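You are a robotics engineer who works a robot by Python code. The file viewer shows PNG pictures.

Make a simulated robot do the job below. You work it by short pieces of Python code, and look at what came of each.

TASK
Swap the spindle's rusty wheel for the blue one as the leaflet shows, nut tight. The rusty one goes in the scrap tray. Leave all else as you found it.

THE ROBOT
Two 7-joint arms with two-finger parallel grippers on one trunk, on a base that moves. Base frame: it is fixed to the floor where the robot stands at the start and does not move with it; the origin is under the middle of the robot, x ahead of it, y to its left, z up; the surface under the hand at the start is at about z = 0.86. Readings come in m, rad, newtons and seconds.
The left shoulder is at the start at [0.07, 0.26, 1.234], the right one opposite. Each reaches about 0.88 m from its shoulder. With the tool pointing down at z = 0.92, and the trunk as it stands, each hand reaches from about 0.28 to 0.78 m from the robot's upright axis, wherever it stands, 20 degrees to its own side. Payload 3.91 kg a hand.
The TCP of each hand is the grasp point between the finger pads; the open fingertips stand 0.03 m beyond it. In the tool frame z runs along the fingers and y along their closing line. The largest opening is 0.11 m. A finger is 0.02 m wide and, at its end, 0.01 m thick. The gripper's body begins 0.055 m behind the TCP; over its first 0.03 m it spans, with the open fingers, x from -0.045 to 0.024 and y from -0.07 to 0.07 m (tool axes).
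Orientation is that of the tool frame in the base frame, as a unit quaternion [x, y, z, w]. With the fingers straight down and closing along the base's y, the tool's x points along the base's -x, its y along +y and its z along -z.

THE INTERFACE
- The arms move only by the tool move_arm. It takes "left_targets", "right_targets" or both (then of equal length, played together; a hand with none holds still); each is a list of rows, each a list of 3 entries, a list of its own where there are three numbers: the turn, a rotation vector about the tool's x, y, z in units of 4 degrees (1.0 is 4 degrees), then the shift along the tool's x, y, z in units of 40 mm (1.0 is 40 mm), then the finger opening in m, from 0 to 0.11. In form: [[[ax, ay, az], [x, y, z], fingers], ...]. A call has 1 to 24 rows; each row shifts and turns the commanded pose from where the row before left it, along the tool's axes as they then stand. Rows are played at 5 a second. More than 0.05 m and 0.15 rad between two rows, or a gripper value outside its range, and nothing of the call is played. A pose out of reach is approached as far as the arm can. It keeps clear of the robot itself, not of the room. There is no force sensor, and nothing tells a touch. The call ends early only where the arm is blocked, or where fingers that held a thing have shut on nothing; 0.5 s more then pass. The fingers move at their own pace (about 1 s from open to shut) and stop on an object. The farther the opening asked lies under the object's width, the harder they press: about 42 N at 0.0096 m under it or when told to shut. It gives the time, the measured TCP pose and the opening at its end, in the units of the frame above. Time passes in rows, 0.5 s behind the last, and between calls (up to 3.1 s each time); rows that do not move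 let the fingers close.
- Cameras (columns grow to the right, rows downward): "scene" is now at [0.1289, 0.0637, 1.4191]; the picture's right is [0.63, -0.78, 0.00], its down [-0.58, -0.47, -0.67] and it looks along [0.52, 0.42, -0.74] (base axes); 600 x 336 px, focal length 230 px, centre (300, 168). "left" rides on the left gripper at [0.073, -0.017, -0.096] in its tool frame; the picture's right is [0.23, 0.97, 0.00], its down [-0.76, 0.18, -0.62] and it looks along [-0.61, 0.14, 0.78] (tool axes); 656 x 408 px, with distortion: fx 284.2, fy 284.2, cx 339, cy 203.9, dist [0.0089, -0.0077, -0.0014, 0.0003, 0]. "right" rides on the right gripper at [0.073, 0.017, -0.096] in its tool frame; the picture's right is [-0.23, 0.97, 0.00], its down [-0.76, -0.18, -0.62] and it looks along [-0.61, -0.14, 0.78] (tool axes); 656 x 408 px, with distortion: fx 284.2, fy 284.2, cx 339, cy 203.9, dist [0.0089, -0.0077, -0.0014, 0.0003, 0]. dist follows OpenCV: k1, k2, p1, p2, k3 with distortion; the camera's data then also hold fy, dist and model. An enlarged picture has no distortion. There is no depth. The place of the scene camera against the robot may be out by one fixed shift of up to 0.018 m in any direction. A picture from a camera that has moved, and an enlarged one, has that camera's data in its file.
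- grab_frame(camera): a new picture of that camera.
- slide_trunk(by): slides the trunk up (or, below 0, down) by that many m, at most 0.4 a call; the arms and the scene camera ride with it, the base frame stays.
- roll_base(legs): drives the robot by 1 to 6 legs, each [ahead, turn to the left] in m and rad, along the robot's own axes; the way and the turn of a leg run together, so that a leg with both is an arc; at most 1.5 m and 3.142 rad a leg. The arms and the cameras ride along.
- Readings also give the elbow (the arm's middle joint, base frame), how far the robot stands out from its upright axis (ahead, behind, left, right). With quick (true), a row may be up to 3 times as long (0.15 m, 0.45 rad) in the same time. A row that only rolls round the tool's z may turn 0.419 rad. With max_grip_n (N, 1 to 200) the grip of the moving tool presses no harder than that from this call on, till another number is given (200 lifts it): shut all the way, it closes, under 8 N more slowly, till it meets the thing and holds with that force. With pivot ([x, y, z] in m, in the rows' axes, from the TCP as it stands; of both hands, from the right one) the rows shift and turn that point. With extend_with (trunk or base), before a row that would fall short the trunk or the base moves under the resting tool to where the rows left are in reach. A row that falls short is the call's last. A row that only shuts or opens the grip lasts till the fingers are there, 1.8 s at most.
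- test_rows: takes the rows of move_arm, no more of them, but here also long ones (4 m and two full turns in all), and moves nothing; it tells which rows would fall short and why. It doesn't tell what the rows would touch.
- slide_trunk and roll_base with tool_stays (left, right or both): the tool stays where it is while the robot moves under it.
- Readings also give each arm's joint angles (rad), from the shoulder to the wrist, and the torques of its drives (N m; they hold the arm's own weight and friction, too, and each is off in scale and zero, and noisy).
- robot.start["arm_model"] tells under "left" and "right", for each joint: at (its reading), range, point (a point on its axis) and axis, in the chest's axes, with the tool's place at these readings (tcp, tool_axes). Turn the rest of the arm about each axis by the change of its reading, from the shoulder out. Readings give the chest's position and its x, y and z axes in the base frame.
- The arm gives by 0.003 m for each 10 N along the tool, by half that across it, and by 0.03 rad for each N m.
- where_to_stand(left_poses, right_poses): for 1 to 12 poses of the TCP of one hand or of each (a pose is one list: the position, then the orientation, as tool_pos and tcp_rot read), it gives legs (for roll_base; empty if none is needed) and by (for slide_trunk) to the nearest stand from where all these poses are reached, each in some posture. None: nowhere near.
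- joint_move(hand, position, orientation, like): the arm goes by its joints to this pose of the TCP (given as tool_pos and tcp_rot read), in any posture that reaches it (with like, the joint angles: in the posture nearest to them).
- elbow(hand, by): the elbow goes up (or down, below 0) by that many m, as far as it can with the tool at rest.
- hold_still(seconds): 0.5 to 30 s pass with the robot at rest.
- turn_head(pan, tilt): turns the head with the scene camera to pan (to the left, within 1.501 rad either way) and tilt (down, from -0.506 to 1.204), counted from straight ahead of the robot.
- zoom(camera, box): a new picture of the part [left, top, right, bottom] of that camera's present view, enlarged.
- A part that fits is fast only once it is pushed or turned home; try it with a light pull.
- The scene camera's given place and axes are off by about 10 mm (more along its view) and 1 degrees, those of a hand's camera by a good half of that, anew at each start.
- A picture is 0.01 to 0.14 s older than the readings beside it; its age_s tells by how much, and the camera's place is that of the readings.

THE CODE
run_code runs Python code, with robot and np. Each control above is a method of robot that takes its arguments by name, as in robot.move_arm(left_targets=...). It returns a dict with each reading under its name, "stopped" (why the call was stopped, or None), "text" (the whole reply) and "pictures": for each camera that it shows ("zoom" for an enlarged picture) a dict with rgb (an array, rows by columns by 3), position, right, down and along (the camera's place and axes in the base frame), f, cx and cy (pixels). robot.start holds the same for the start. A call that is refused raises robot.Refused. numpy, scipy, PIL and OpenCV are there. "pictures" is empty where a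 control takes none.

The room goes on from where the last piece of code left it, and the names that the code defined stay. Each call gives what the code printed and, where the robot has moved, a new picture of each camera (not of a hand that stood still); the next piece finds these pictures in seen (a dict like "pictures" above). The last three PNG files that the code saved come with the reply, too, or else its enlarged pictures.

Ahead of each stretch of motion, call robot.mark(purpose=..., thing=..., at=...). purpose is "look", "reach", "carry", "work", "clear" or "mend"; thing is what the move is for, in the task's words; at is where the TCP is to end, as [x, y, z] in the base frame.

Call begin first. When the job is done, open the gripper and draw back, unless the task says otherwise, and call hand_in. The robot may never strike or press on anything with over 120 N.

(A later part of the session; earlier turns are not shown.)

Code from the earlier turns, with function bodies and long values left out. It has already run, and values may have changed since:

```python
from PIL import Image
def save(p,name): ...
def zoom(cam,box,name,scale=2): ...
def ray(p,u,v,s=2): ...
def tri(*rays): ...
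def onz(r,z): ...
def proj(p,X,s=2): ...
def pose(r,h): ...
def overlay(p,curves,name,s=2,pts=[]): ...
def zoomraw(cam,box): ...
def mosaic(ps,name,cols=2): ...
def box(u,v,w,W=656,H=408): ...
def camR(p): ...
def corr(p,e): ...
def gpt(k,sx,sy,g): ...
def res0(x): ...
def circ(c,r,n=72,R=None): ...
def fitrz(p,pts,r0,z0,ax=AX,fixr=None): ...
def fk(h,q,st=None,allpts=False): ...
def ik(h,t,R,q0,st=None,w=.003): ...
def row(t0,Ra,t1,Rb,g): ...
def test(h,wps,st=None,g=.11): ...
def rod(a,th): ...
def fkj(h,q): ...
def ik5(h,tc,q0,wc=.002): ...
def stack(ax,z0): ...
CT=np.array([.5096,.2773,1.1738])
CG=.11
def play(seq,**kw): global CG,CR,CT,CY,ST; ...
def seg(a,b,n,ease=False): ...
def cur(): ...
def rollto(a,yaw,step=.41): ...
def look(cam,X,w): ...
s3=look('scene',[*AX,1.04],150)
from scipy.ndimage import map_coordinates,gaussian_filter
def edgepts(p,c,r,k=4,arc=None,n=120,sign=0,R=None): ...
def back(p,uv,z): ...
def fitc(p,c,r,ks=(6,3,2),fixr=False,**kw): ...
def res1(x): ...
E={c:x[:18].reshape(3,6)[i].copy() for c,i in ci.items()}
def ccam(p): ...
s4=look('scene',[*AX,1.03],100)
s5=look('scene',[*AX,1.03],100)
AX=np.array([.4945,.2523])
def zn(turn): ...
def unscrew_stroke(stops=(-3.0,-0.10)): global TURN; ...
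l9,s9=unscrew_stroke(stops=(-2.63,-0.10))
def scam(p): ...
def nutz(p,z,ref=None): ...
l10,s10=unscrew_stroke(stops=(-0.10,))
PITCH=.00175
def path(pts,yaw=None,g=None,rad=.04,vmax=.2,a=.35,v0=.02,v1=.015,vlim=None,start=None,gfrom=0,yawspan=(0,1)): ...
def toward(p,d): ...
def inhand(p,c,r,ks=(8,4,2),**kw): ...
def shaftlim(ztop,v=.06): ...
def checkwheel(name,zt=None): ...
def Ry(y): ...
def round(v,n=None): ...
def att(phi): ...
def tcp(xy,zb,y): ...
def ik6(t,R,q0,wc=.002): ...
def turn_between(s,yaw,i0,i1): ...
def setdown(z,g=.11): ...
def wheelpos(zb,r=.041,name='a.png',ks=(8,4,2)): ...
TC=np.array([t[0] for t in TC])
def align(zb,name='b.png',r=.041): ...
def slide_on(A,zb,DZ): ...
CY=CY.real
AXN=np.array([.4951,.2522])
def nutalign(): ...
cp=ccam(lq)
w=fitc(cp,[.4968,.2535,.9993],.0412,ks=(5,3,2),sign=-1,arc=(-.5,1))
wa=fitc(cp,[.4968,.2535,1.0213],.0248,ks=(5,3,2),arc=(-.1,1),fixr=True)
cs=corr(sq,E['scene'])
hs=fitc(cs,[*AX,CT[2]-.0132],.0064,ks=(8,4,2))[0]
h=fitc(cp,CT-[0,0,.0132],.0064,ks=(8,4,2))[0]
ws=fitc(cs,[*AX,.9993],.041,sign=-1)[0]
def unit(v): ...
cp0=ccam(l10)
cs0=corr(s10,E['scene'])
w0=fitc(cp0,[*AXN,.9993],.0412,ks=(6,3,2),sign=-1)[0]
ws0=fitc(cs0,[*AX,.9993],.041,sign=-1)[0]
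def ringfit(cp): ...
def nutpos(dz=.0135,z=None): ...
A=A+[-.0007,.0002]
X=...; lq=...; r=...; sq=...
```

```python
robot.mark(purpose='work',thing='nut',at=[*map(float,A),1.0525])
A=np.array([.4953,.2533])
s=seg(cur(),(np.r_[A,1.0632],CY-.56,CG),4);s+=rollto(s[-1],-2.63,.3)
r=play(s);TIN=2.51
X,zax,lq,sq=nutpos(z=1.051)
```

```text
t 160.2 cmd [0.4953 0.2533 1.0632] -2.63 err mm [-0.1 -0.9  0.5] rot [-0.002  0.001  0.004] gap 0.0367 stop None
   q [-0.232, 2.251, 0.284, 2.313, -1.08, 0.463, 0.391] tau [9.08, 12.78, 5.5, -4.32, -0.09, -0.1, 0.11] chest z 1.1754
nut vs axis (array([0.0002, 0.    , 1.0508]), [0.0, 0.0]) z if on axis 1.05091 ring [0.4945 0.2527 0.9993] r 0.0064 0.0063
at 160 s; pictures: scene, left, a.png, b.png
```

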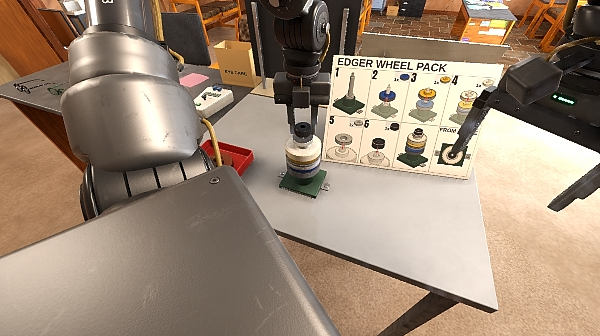

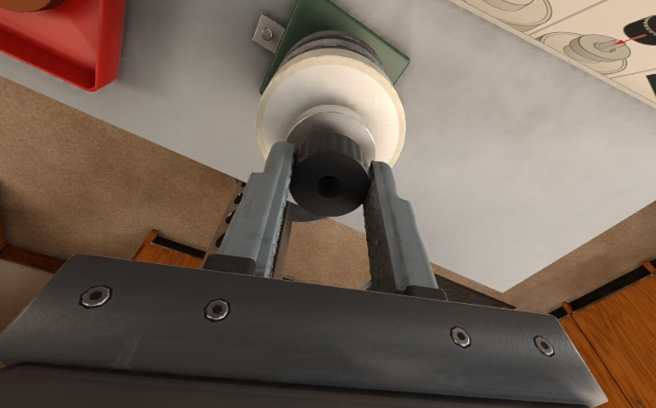

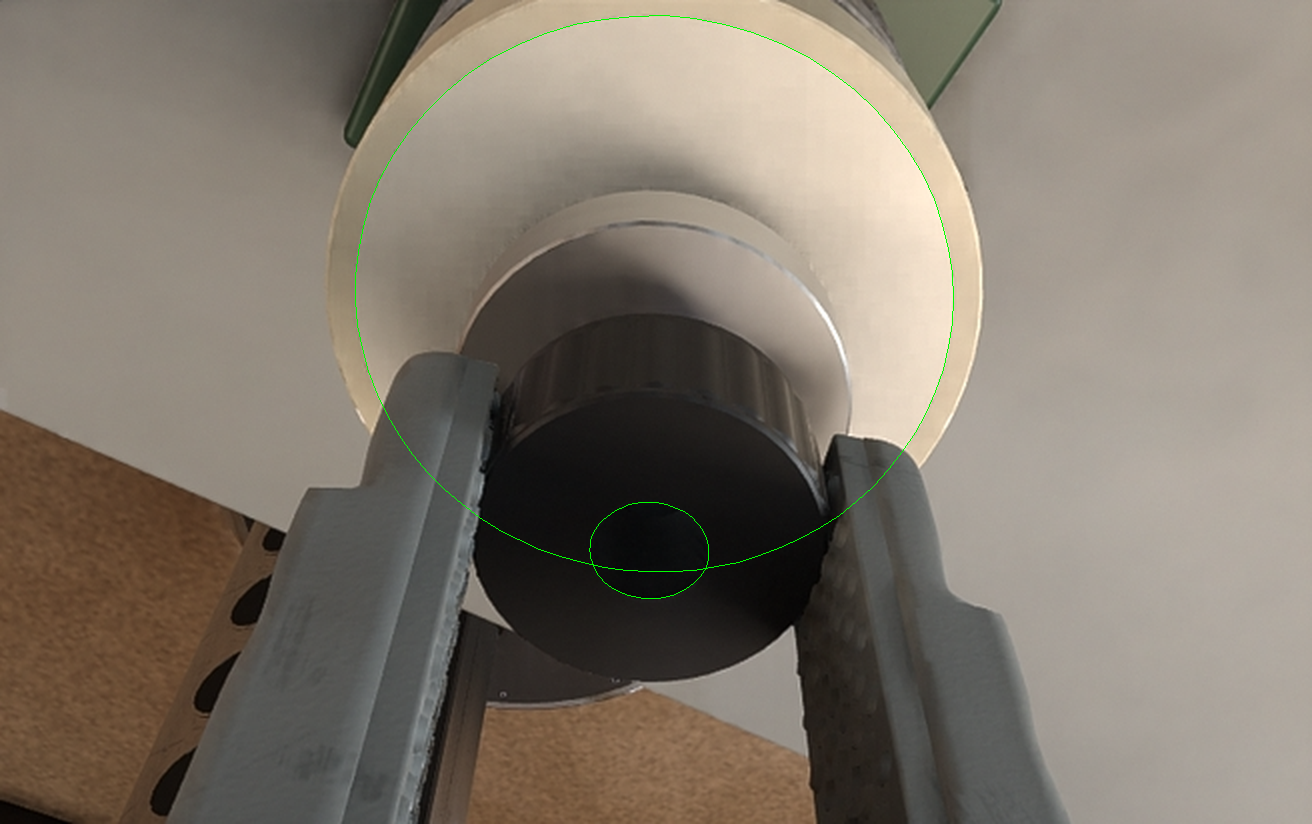

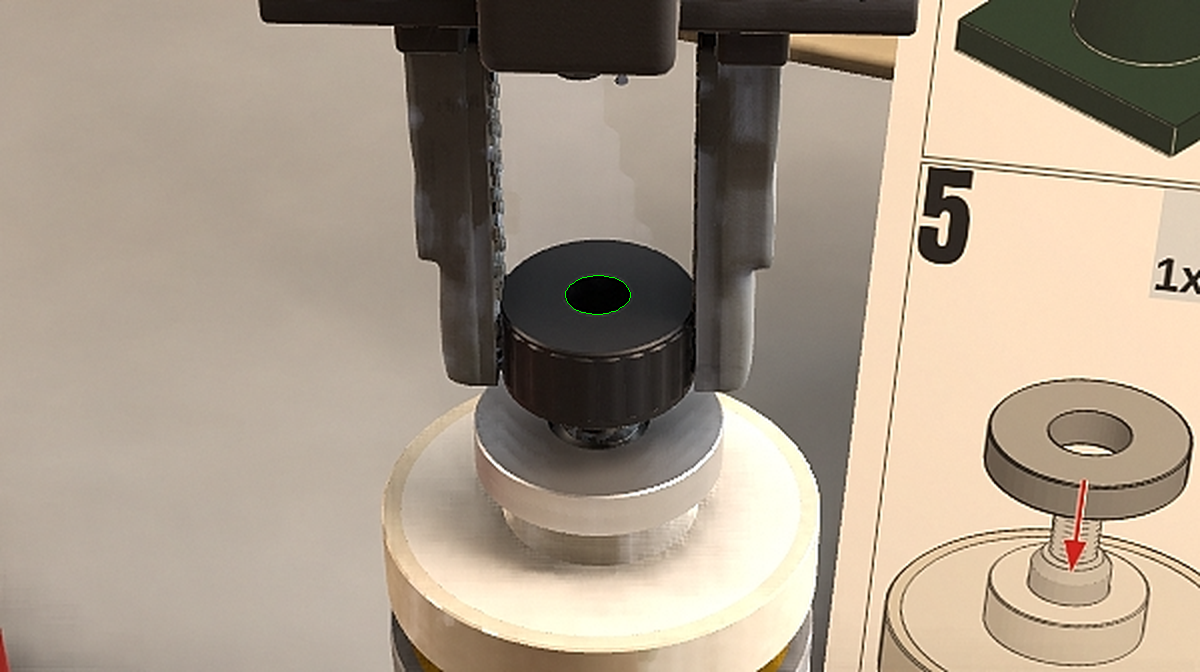

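```python
A=np.array([.4952,.2531])
s=seg(cur(),(np.r_[A,1.0572],CY-.87,CG),6)
r=play(s);TIN+=.87
X,zax,lq,sq=nutpos(z=1.0465)
s=rollto(cur(),-5.76,.36);s+=[(np.r_[A,1.0568],-5.9,CG)];TIN+=CY+5.9
r=play(s)
X,zax,lq,sq=nutpos(z=zax-.0007)
```

```text
t 161.7 cmd [0.4952 0.2531 1.0572] -3.5 err mm [-0.3 -0.7  2.6] rot [-0.002  0.     0.002] gap 0.0367 stop None
   q [-0.239, 2.251, 0.279, 2.32, -1.072, 0.449, -0.475] tau [8.06, 11.36, 3.89, -2.79, -0.34, 0.04, 0.02] chest z 1.1754
nut vs axis (array([ 0.0001, -0.0003,  1.0467]), [0.0002, 0.0002]) z if on axis 1.04667 ring [0.4957 0.2534 0.9993] r 0.0064 0.0062
t 163.7 cmd [0.4952 0.2531 1.0568] -5.9 err mm [-0.7 -2.   1.9] rot [-0.002  0.002  0.001] gap 0.0367 stop None
   q [-0.244, 2.251, 0.283, 2.314, -1.075, 0.452, -2.878] tau [8.12, 12.52, 4.78, -4.41, -0.4, -0.89, 0.0] chest z 1.1739
nut vs axis (array([-0.0008, -0.0007,  1.0467]), [0.0002, 0.0002]) z if on axis 1.04594 ring [0.4953 0.2532 0.9993] r 0.0064 0.0062
at 164 s; pictures: scene, left, a.png, b.png
```

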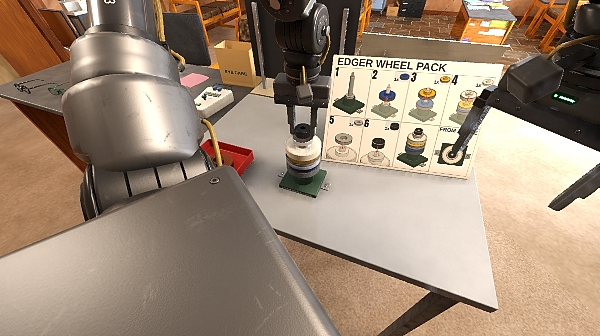

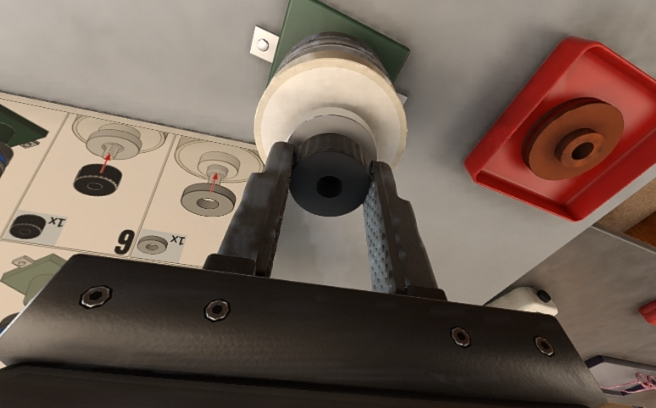

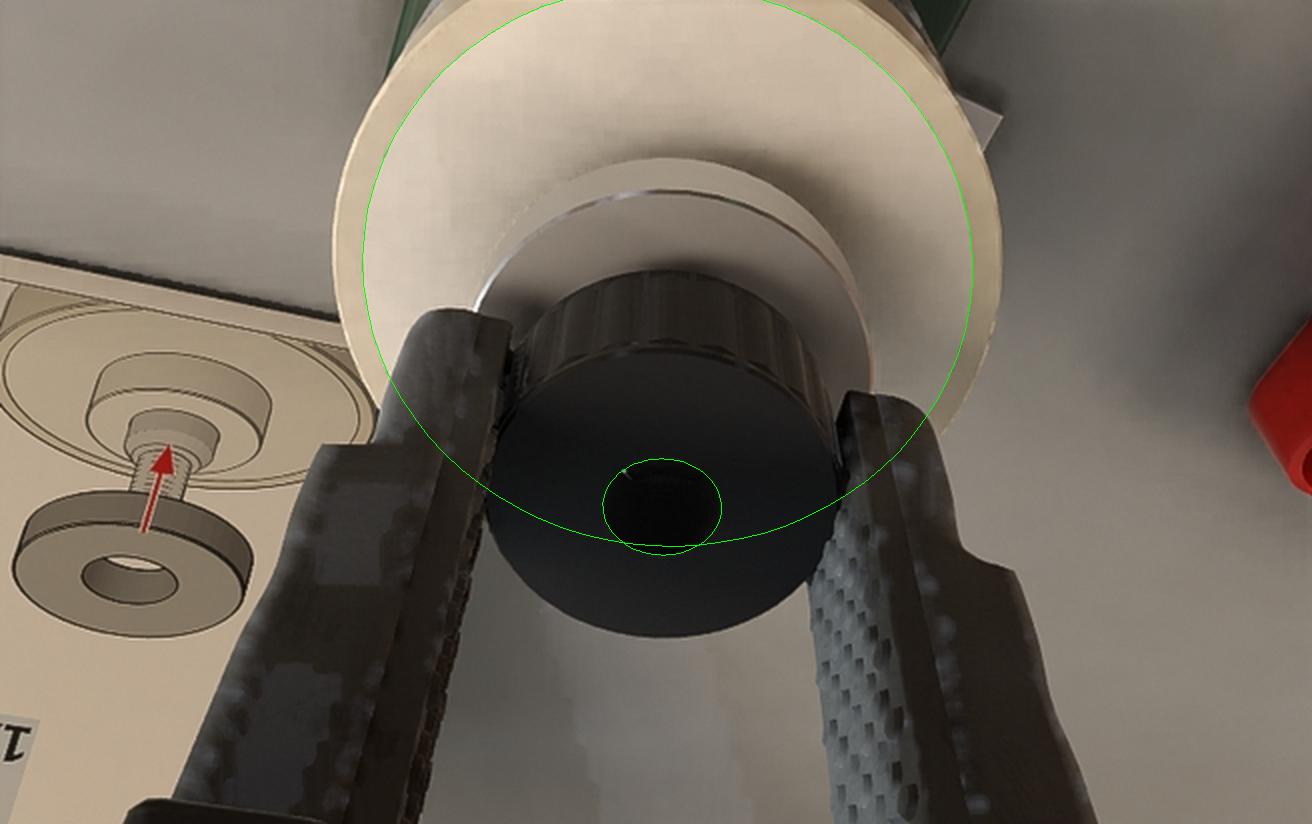

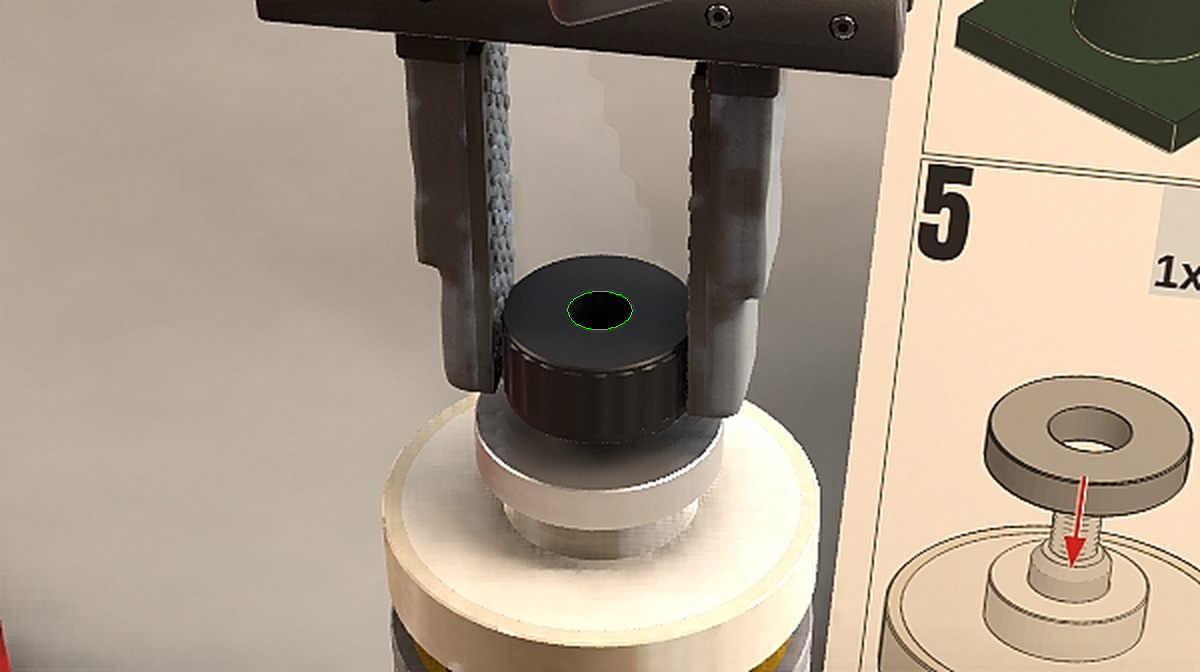

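```python
A=np.array([.4951,.2527])
def zscene(sq,z):
    cs=corr(sq,E['scene']);hs=fitc(cs,[*AX,z],.0063,ks=(6,4,2));ws=fitc(cs,[*AX,.9993],.041,sign=-1)
    o=cs['position']-ws[0]*[1,1,0];d=unit(hs[0]-cs['position']);k=-(o[:2]@d[:2])/(d[:2]@d[:2]);return (o+k*d)[2]
print('start, tight',zscene(s4,1.0393),zscene(s3,1.0393),'half turn',zscene(s5,1.040),'3.68 turns',zscene(s9,1.0456))
def regrip(ztop):
    z=ztop+.0132
    s=[(np.r_[A,z],CY,.052),(np.r_[A,z],CY,.052),(np.r_[A,z],CY,.052)];s+=[(np.r_[A,z],CY+.14,.052)];s+=rollto(s[-1],-.08);s+=[(s[-1][0],-.08,.024)]
    return play(s)
def screw(to,ztop,step=.40):
    d=CY-to;z=ztop+.0132-d/(2*np.pi)*PITCH
    s=[(np.r_[A,z+.0003],CY-.14,CG)];s+=rollto(s[-1],to+.14,step);s+=[(np.r_[A,z-.0003],to,CG)]
    return play(s),ztop-d/(2*np.pi)*PITCH
for k in range(2):
    regrip(zax);r,ze=screw(-5.94,zax);X,zax,lq,sq=nutpos(z=ze);print('expected',ze)
    if abs(zax-ze)>.0006 or abs(r['left_joint torques'][6])>.25: break
```

```text
start, tight 1.0399092033557678 1.0399741962863007 half turn 1.0408852639840966 3.68 turns 1.0464909386334678
t 168.4 cmd [0.4951 0.2527 1.0591] -0.08 err mm [-0.6 -0.7 -1.6] rot [-0.004  0.004  0.002] gap 0.0364 stop None
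   q [-0.241, 2.25, 0.281, 2.316, -1.072, 0.454, 2.944] tau [9.71, 12.05, 5.08, -3.74, -0.32, -0.08, 0.11] chest z 1.1743
t 172.0 cmd [0.4951 0.2527 1.0572] -5.94 err mm [ 0.5 -1.1 -1.3] rot [-0.002 -0.    -0.004] gap 0.0364 stop None
   q [-0.243, 2.246, 0.279, 2.32, -1.07, 0.443, -2.918] tau [10.25, 13.03, 5.09, -4.3, -0.45, -0.55, 0.05] chest z 1.1742
nut vs axis (array([ 0.0005, -0.0001,  1.0441]), [0.0, 0.0]) z if on axis 1.04434 ring [0.4961 0.2537 0.9993] r 0.0064 0.0062
expected 1.044303986657243
t 176.9 cmd [0.4951 0.2527 1.0575] -0.08 err mm [-0.6 -2.2 -0.6] rot [-0.002  0.     0.004] gap 0.0357 stop None
   q [-0.244, 2.25, 0.279, 2.32, -1.07, 0.442, 2.948] tau [9.16, 13.31, 5.26, -3.61, -0.78, -0.21, 0.13] chest z 1.1746
t 180.6 cmd [0.4951 0.2527 1.0556] -5.94 err mm [ 0.6 -1.3  0.1] rot [ 0.002 -0.002 -0.004] gap 0.0357 stop None
   q [-0.25, 2.241, 0.288, 2.323, -1.08, 0.436, -2.915] tau [10.78, 12.64, 5.36, -4.06, -0.6, -0.12, 0.11] chest z 1.1745
nut vs axis (array([0.0005, 0.0001, 1.0423]), [0.0001, 0.0001]) z if on axis 1.04272 ring [0.4951 0.2531 0.9993] r 0.0065 0.0063
expected 1.0427071707105782
at 181 s; pictures: scene, left, a.png, b.png
```

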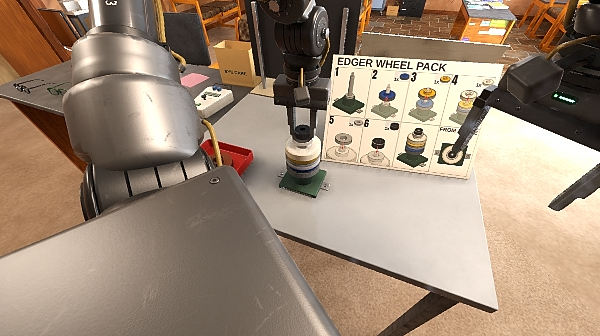

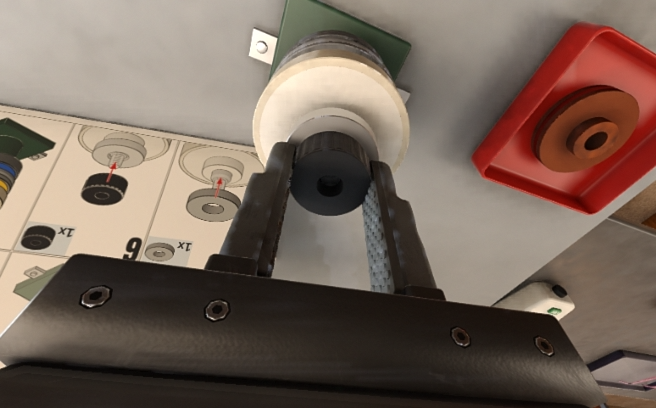

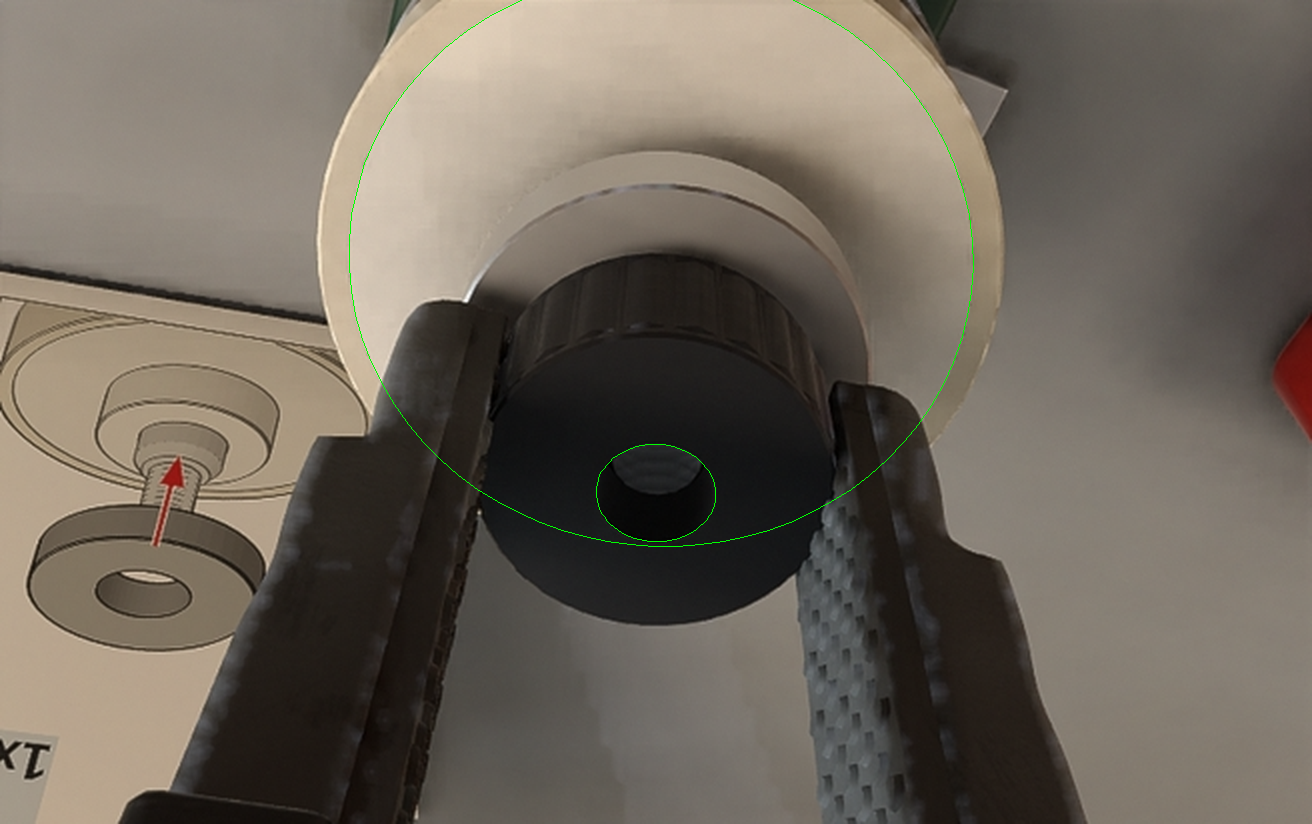

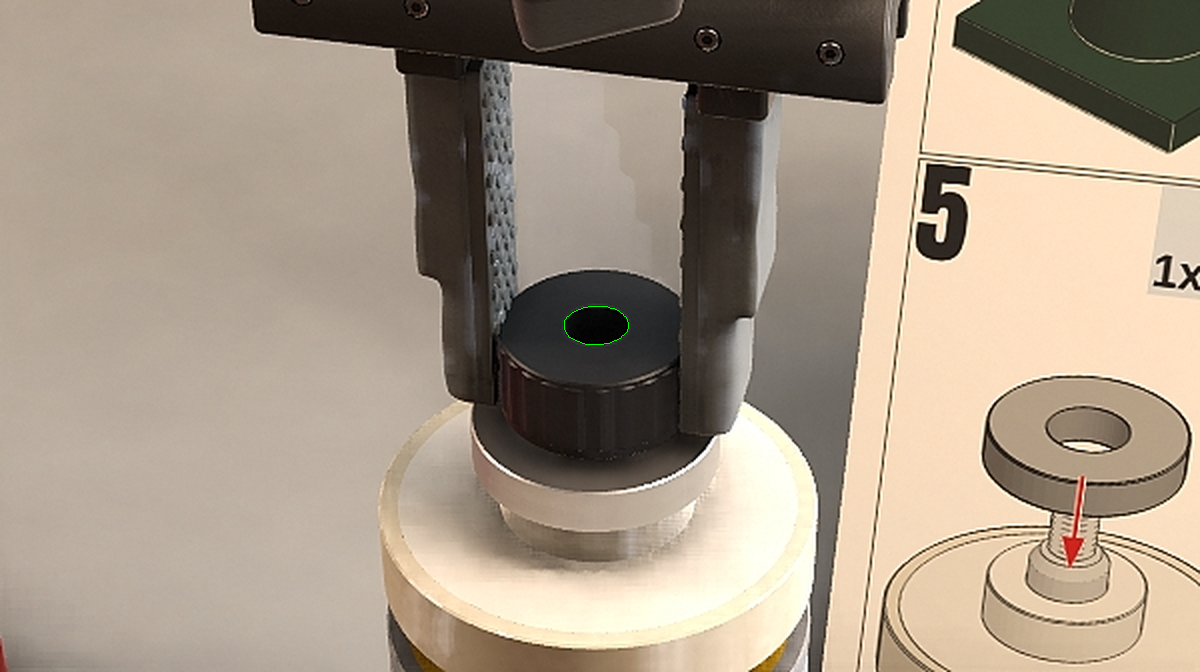

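```python
A=np.array([.4951,.2523])
regrip(zax);r,ze=screw(-5.94,zax);X,zax,lq,sq=nutpos(z=ze);print('expected',ze)
assert abs(zax-ze)<.0005 and abs(r['left_joint torques'][6]-.08)<.2
regrip(zax);r,ze=screw(-3.3,zax);X,zax,lq,sq=nutpos(z=ze);print('expected',ze)
```

```text
t 186.4 cmd [0.4951 0.2523 1.0559] -0.08 err mm [-1.6 -1.2 -0.1] rot [ 0.006 -0.    -0.   ] gap 0.0362 stop None
   q [-0.253, 2.258, 0.271, 2.321, -1.058, 0.436, 2.95] tau [9.4, 11.97, 5.14, -4.51, -0.35, -0.31, 0.0] chest z 1.1747
t 189.9 cmd [0.4951 0.2523 1.054 ] -5.94 err mm [ 0.7 -0.5 -1. ] rot [ 0.003  0.005 -0.004] gap 0.0362 stop None
   q [-0.258, 2.251, 0.279, 2.321, -1.065, 0.436, -2.915] tau [9.37, 12.74, 5.2, -4.35, -0.41, -0.44, 0.0] chest z 1.1742
nut vs axis (array([0.0003, 0.0001, 1.0408]), [0.0002, 0.0002]) z if on axis 1.04107 ring [0.4966 0.2531 0.9993] r 0.0065 0.0063
expected 1.0410844446954828
t 194.9 cmd [0.4951 0.2523 1.0543] -0.08 err mm [-0.3 -1.2 -2.1] rot [-0.    -0.002  0.002] gap 0.0366 stop None
   q [-0.25, 2.251, 0.274, 2.323, -1.061, 0.435, 2.951] tau [9.12, 13.02, 5.23, -3.7, -0.61, -0.11, 0.06] chest z 1.1741
t 197.3 cmd [0.4951 0.2523 1.0531] -3.3 err mm [-2.  -0.6 -0.7] rot [ 0.     0.002 -0.004] gap 0.0366 stop None
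   q [-0.255, 2.248, 0.278, 2.323, -1.065, 0.435, -0.276] tau [9.68, 12.55, 5.15, -4.5, -0.37, -0.5, 0.08] chest z 1.1741
nut vs axis (array([-0.0003, -0.0004,  1.0405]), [0.0001, 0.0001]) z if on axis 1.04008 ring [0.495  0.2524 0.9993] r 0.0065 0.0063
expected 1.0401706399374802
at 197 s; pictures: scene, left, a.png, b.png
```

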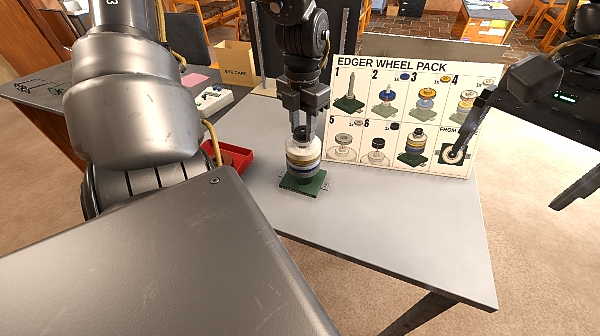

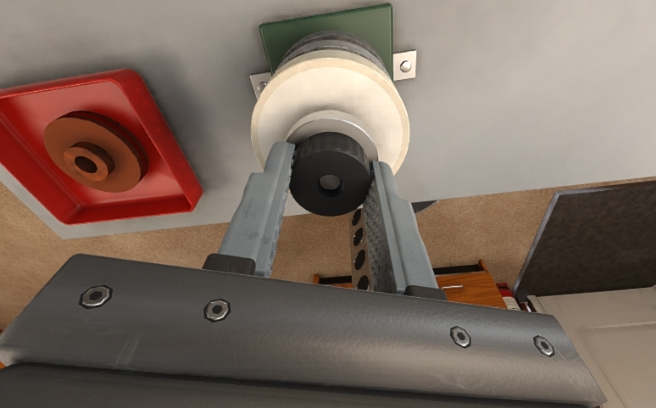

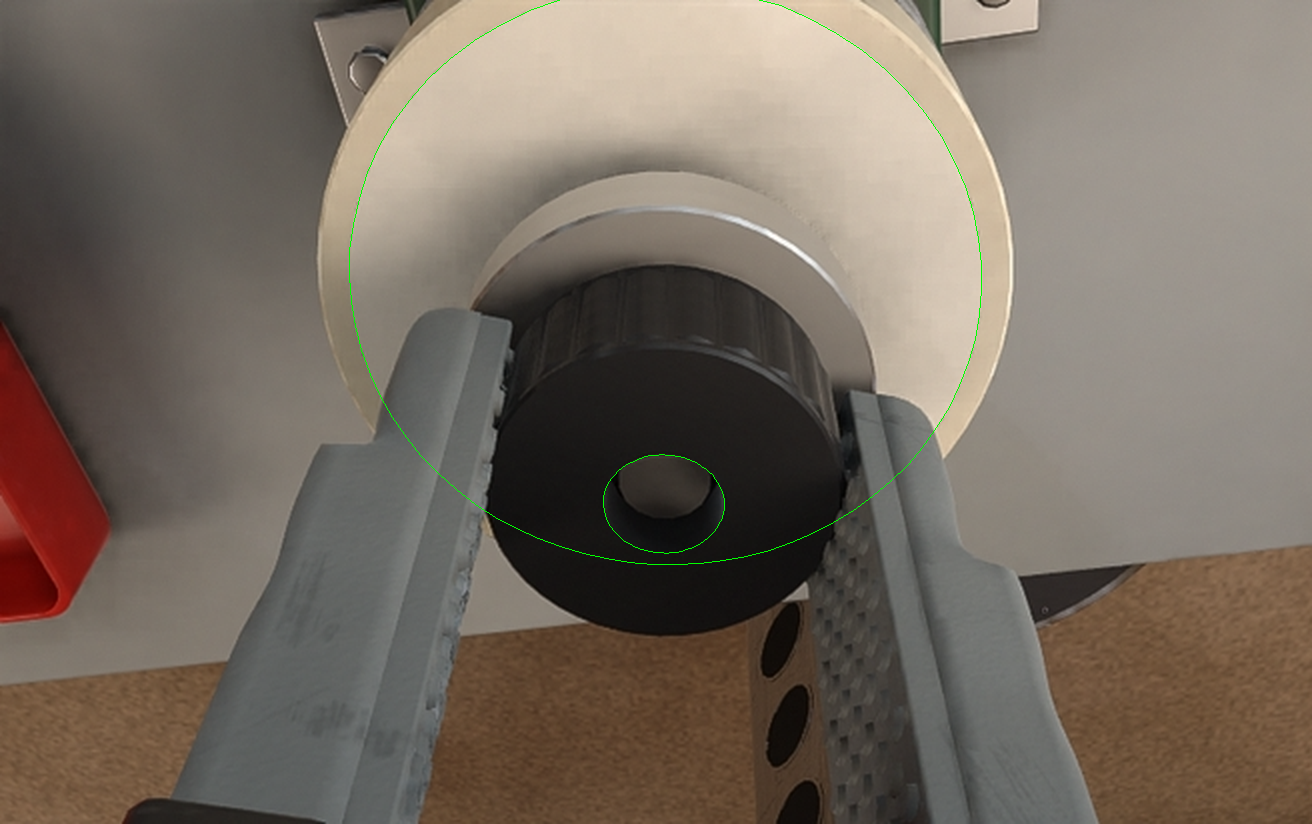

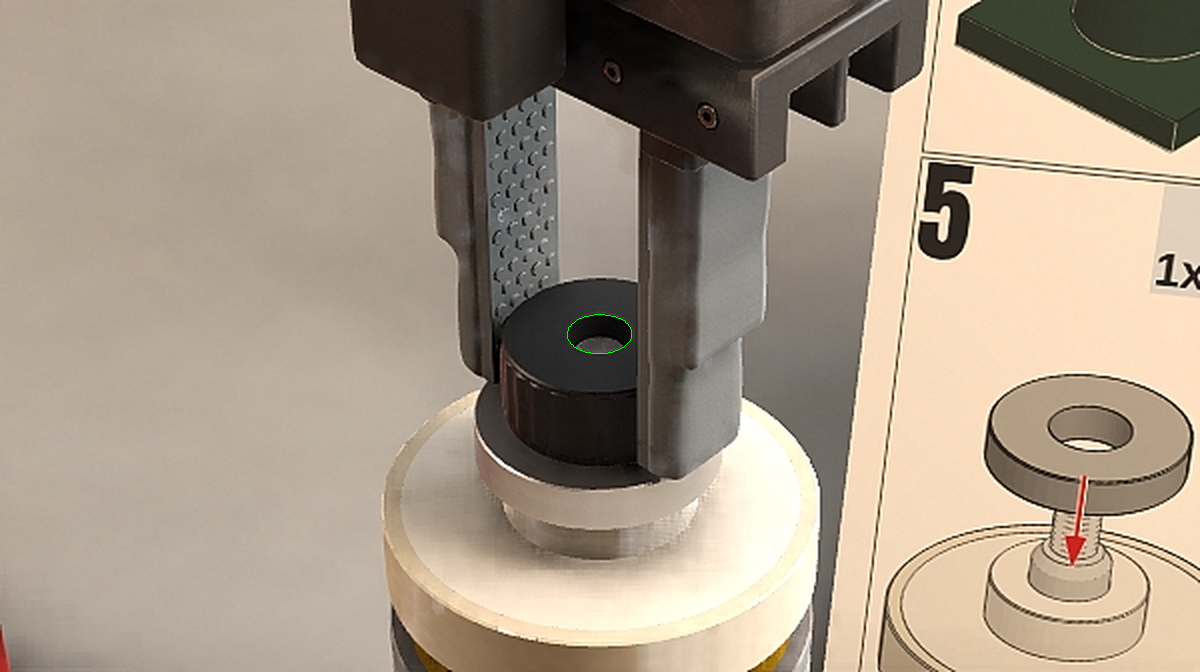

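```python
KB=box(330,170,130);kn=[zoomraw('left',KB)]
for k in range(8):
    d=.4 if k==0 else .2
    r=play(rollto(cur(),CY-d,d/2+1e-6));kn.append(zoomraw('left',KB))
    if abs(r['left_joint torques'][6]-.08)>.5: break
mosaic(([kn[0]]+kn[-3:])[:4],'c.png');X,zax,lq,sq=nutpos(z=1.04)
```

```text
t 198.0 cmd [0.4951 0.2523 1.0531] -3.7 err mm [-1.9 -0.4 -0.8] rot [ 0.003  0.003 -0.001] gap 0.0366 stop None
   q [-0.255, 2.248, 0.274, 2.321, -1.063, 0.433, -0.675] tau [9.54, 12.93, 4.72, -4.53, -0.62, -0.89, 0.1] chest z 1.1734
t 198.8 cmd [0.4951 0.2523 1.0531] -3.9 err mm [-1.9 -0.3 -0.8] rot [-0.002  0.001  0.002] gap 0.0366 stop None
   q [-0.253, 2.25, 0.274, 2.323, -1.061, 0.433, -0.869] tau [9.73, 13.12, 4.98, -4.33, -0.5, -0.6, -0.01] chest z 1.1737
t 199.5 cmd [0.4951 0.2523 1.0531] -4.1 err mm [-1.8 -0.2 -0.9] rot [ 0.001  0.002 -0.002] gap 0.0366 stop None
   q [-0.253, 2.25, 0.272, 2.323, -1.061, 0.433, -1.073] tau [9.67, 12.86, 5.06, -4.4, -0.39, -0.44, 0.05] chest z 1.1738
t 200.2 cmd [0.4951 0.2523 1.0531] -4.3 err mm [-1.7 -0.2 -0.9] rot [0.003 0.001 0.001] gap 0.0366 stop None
   q [-0.262, 2.238, 0.291, 2.325, -1.079, 0.429, -1.272] tau [9.61, 12.05, 5.11, -4.74, -0.42, -0.4, -0.02] chest z 1.1753
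t 201.0 cmd [0.4951 0.2523 1.0531] -4.5 err mm [-1.6 -0.1 -1. ] rot [0.003 0.    0.007] gap 0.0366 stop None
   q [-0.264, 2.239, 0.29, 2.323, -1.077, 0.428, -1.466] tau [10.32, 12.6, 5.1, -4.09, -0.5, -0.54, -0.17] chest z 1.1752
t 201.8 cmd [0.4951 0.2523 1.0531] -4.7 err mm [-1.5 -0.1 -1.1] rot [0.    0.    0.009] gap 0.0366 stop None
   q [-0.264, 2.239, 0.29, 2.323, -1.077, 0.428, -1.663] tau [10.05, 12.54, 5.61, -4.45, 0.22, -0.65, -0.24] chest z 1.1752
t 202.6 cmd [0.4951 0.2523 1.0531] -4.9 err mm [ 0.2 -0.4 -0.6] rot [0.003 0.003 0.009] gap 0.036 stop None
   q [-0.264, 2.241, 0.286, 2.321, -1.077, 0.429, -1.868] tau [10.08, 12.61, 5.97, -3.69, 0.5, -0.28, -0.19] chest z 1.1752
t 203.5 cmd [0.4951 0.2523 1.0531] -5.1 err mm [ 0.8 -0.8 -0.3] rot [0.002 0.001 0.022] gap 0.0363 stop None
   q [-0.264, 2.241, 0.286, 2.321, -1.075, 0.429, -2.049] tau [9.7, 12.58, 5.82, -4.12, 0.17, -0.58, -0.77] chest z 1.1752
nut vs axis (array([-0.0004, -0.0004,  1.0403]), [0.0002, 0.0002]) z if on axis 1.0397 ring [0.4952 0.2528 0.9993] r 0.0065 0.0063
at 203 s; pictures: scene, left, c.png, a.png, b.png
```

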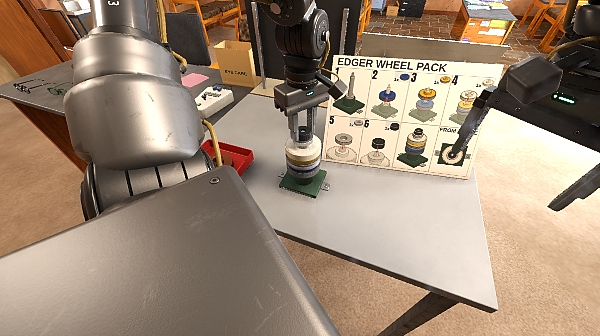

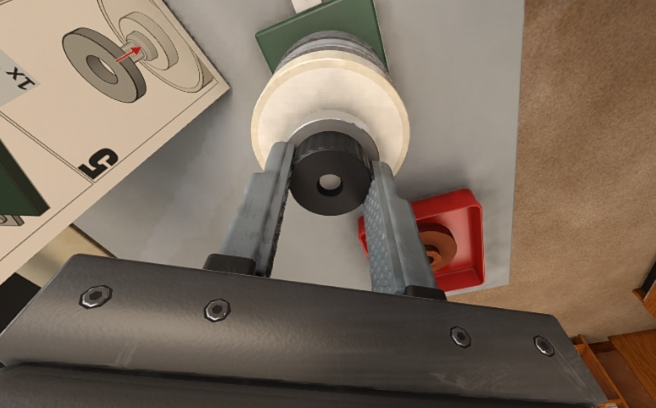

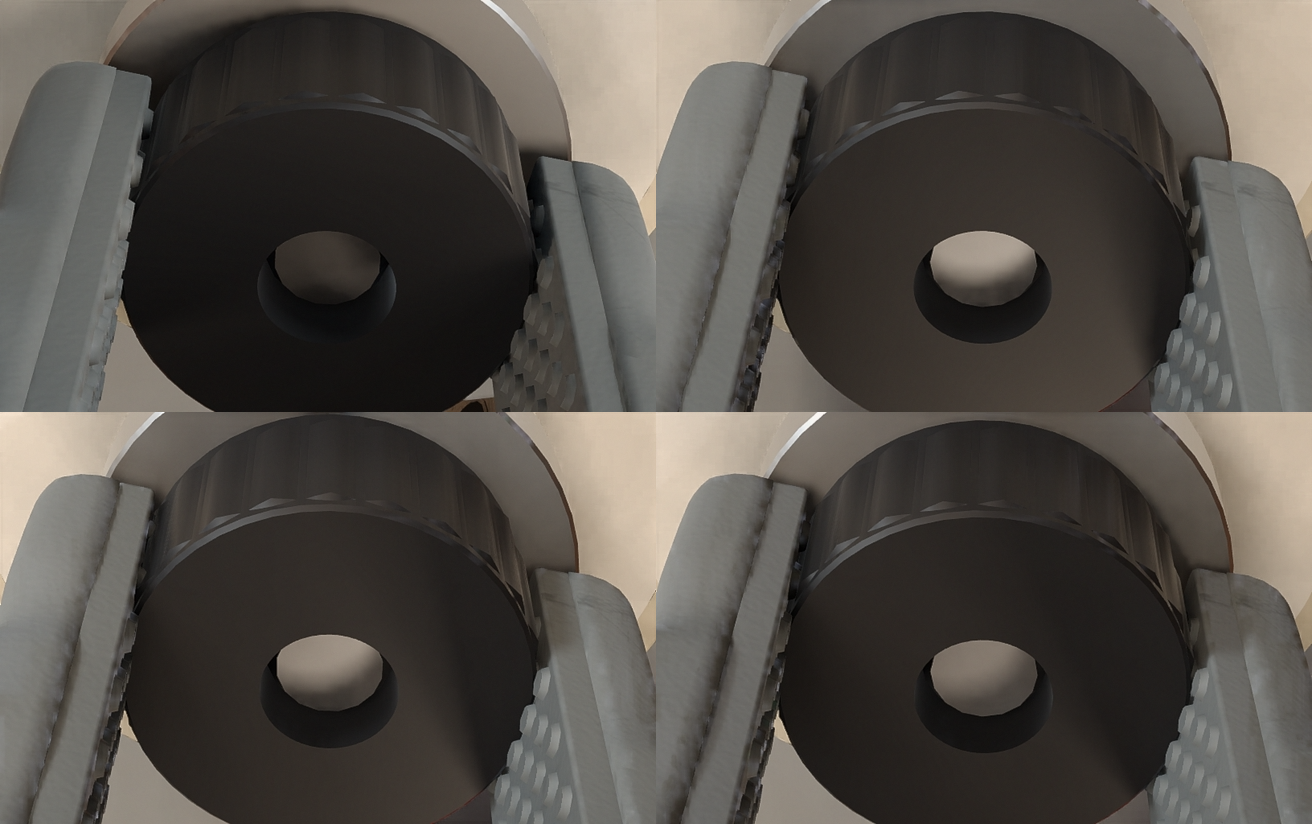

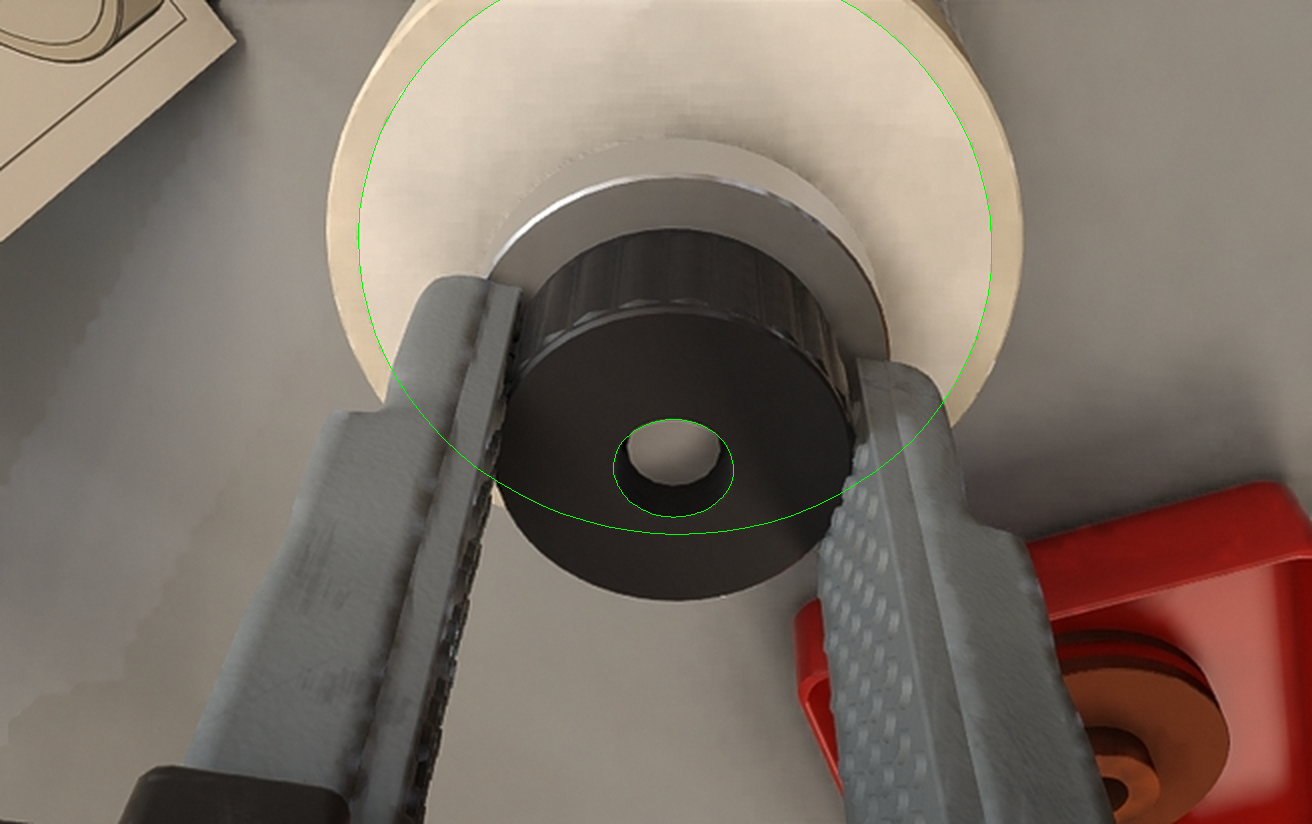

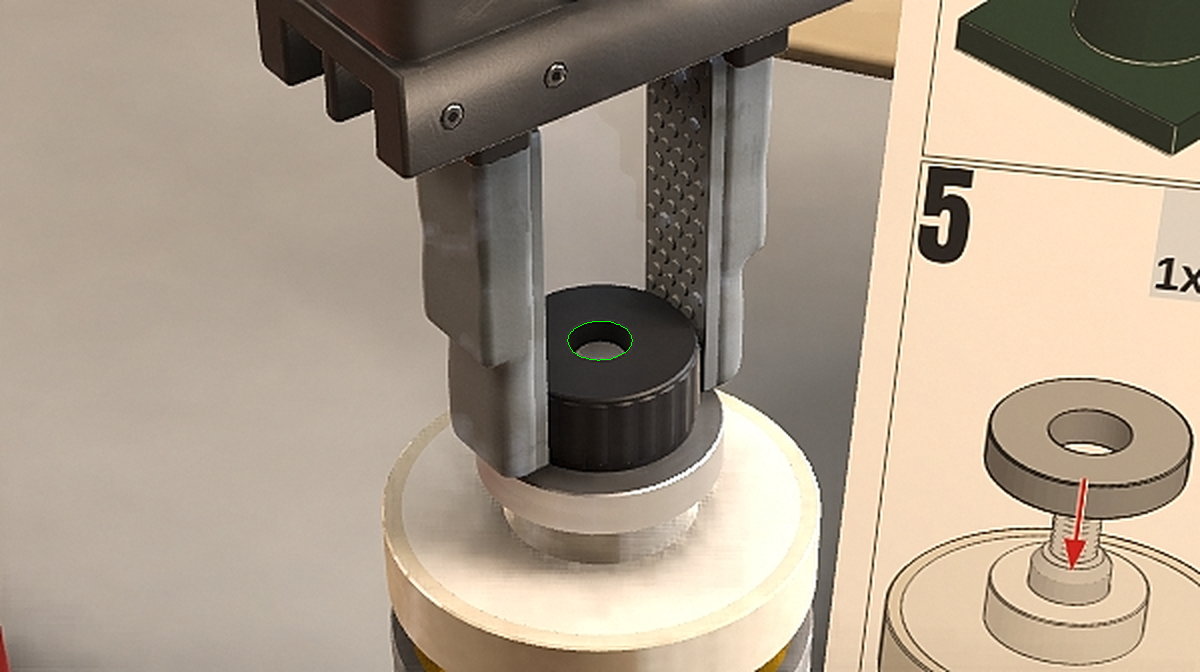

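```python
yaws=[-3.3,-3.7,-3.9,-4.1,-4.3,-4.5,-4.7,-4.9,-5.1];strips=[]
for p_,y in zip(kn,yaws):
    q=dict(p_);q['cmd']=(CT.copy(),0.0);cp=ccam(q);c,rr,_=fitc(cp,CT+[.001,0,-.0125],.0064,ks=(12,5,2))
    a=np.linspace(np.pi-.9,np.pi+.9,900);rs=np.linspace(.0175,.0225,70)
    P=np.array([np.c_[c[0]+r_*np.cos(a),c[1]+r_*np.sin(a),0*a+c[2]] for r_ in rs]).reshape(-1,3);uv=proj(cp,P,1)
    g=map_coordinates(np.asarray(p_['rgb'],float).mean(2),[uv[:,1]-.5,uv[:,0]-.5],order=1).reshape(70,900)
    strips.append(np.clip((g-g.mean())*5+128,0,255));strips.append(np.full((4,900),255))
Image.fromarray(np.vstack(strips).astype('uint8')).save('a.png')
```

```text
at 203 s; pictures: a.png
```

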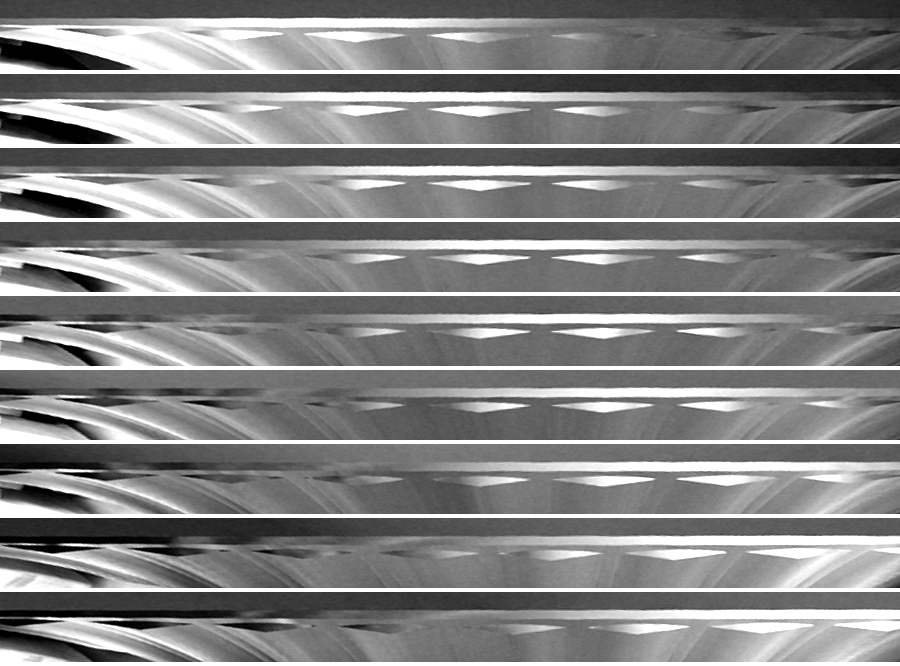

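```python
END=np.array([.47,.33,1.19])
robot.mark(purpose='clear',thing='nut',at=[*map(float,END)])
s=[(CT.copy(),CY,.06)];s+=path([[*A,1.14],END],g=.11,rad=.04,start=s[0]);play(s)
sf=look('scene',[*AX,.97],130);overlay(corr(sf,E['scene']),[],'a.png')
print('nut top',zscene(look('scene',[*AX,1.04],100),1.04))
lf=look('left',[*AX,.95],656);overlay(ccam(lf),[np.r_[TC,TC[:1]]],'b.png')
zf=zoom('scene',[170,40,520,236],'c.png')
```

```text
t 206.3 cmd [0.47 0.33 1.19] -5.1 err mm [-0.8  1.7 -0.5] rot [-0.001  0.002 -0.002] gap 0.11 stop None
   q [0.194, 2.381, 0.063, 2.122, -1.318, 0.817, -2.52] tau [4.42, 13.35, 5.11, -5.47, 0.03, 0.07, 0.1] chest z 1.1749
nut top 1.0397623557401294
at 206 s; pictures: scene, left, a.png, b.png, c.png
```

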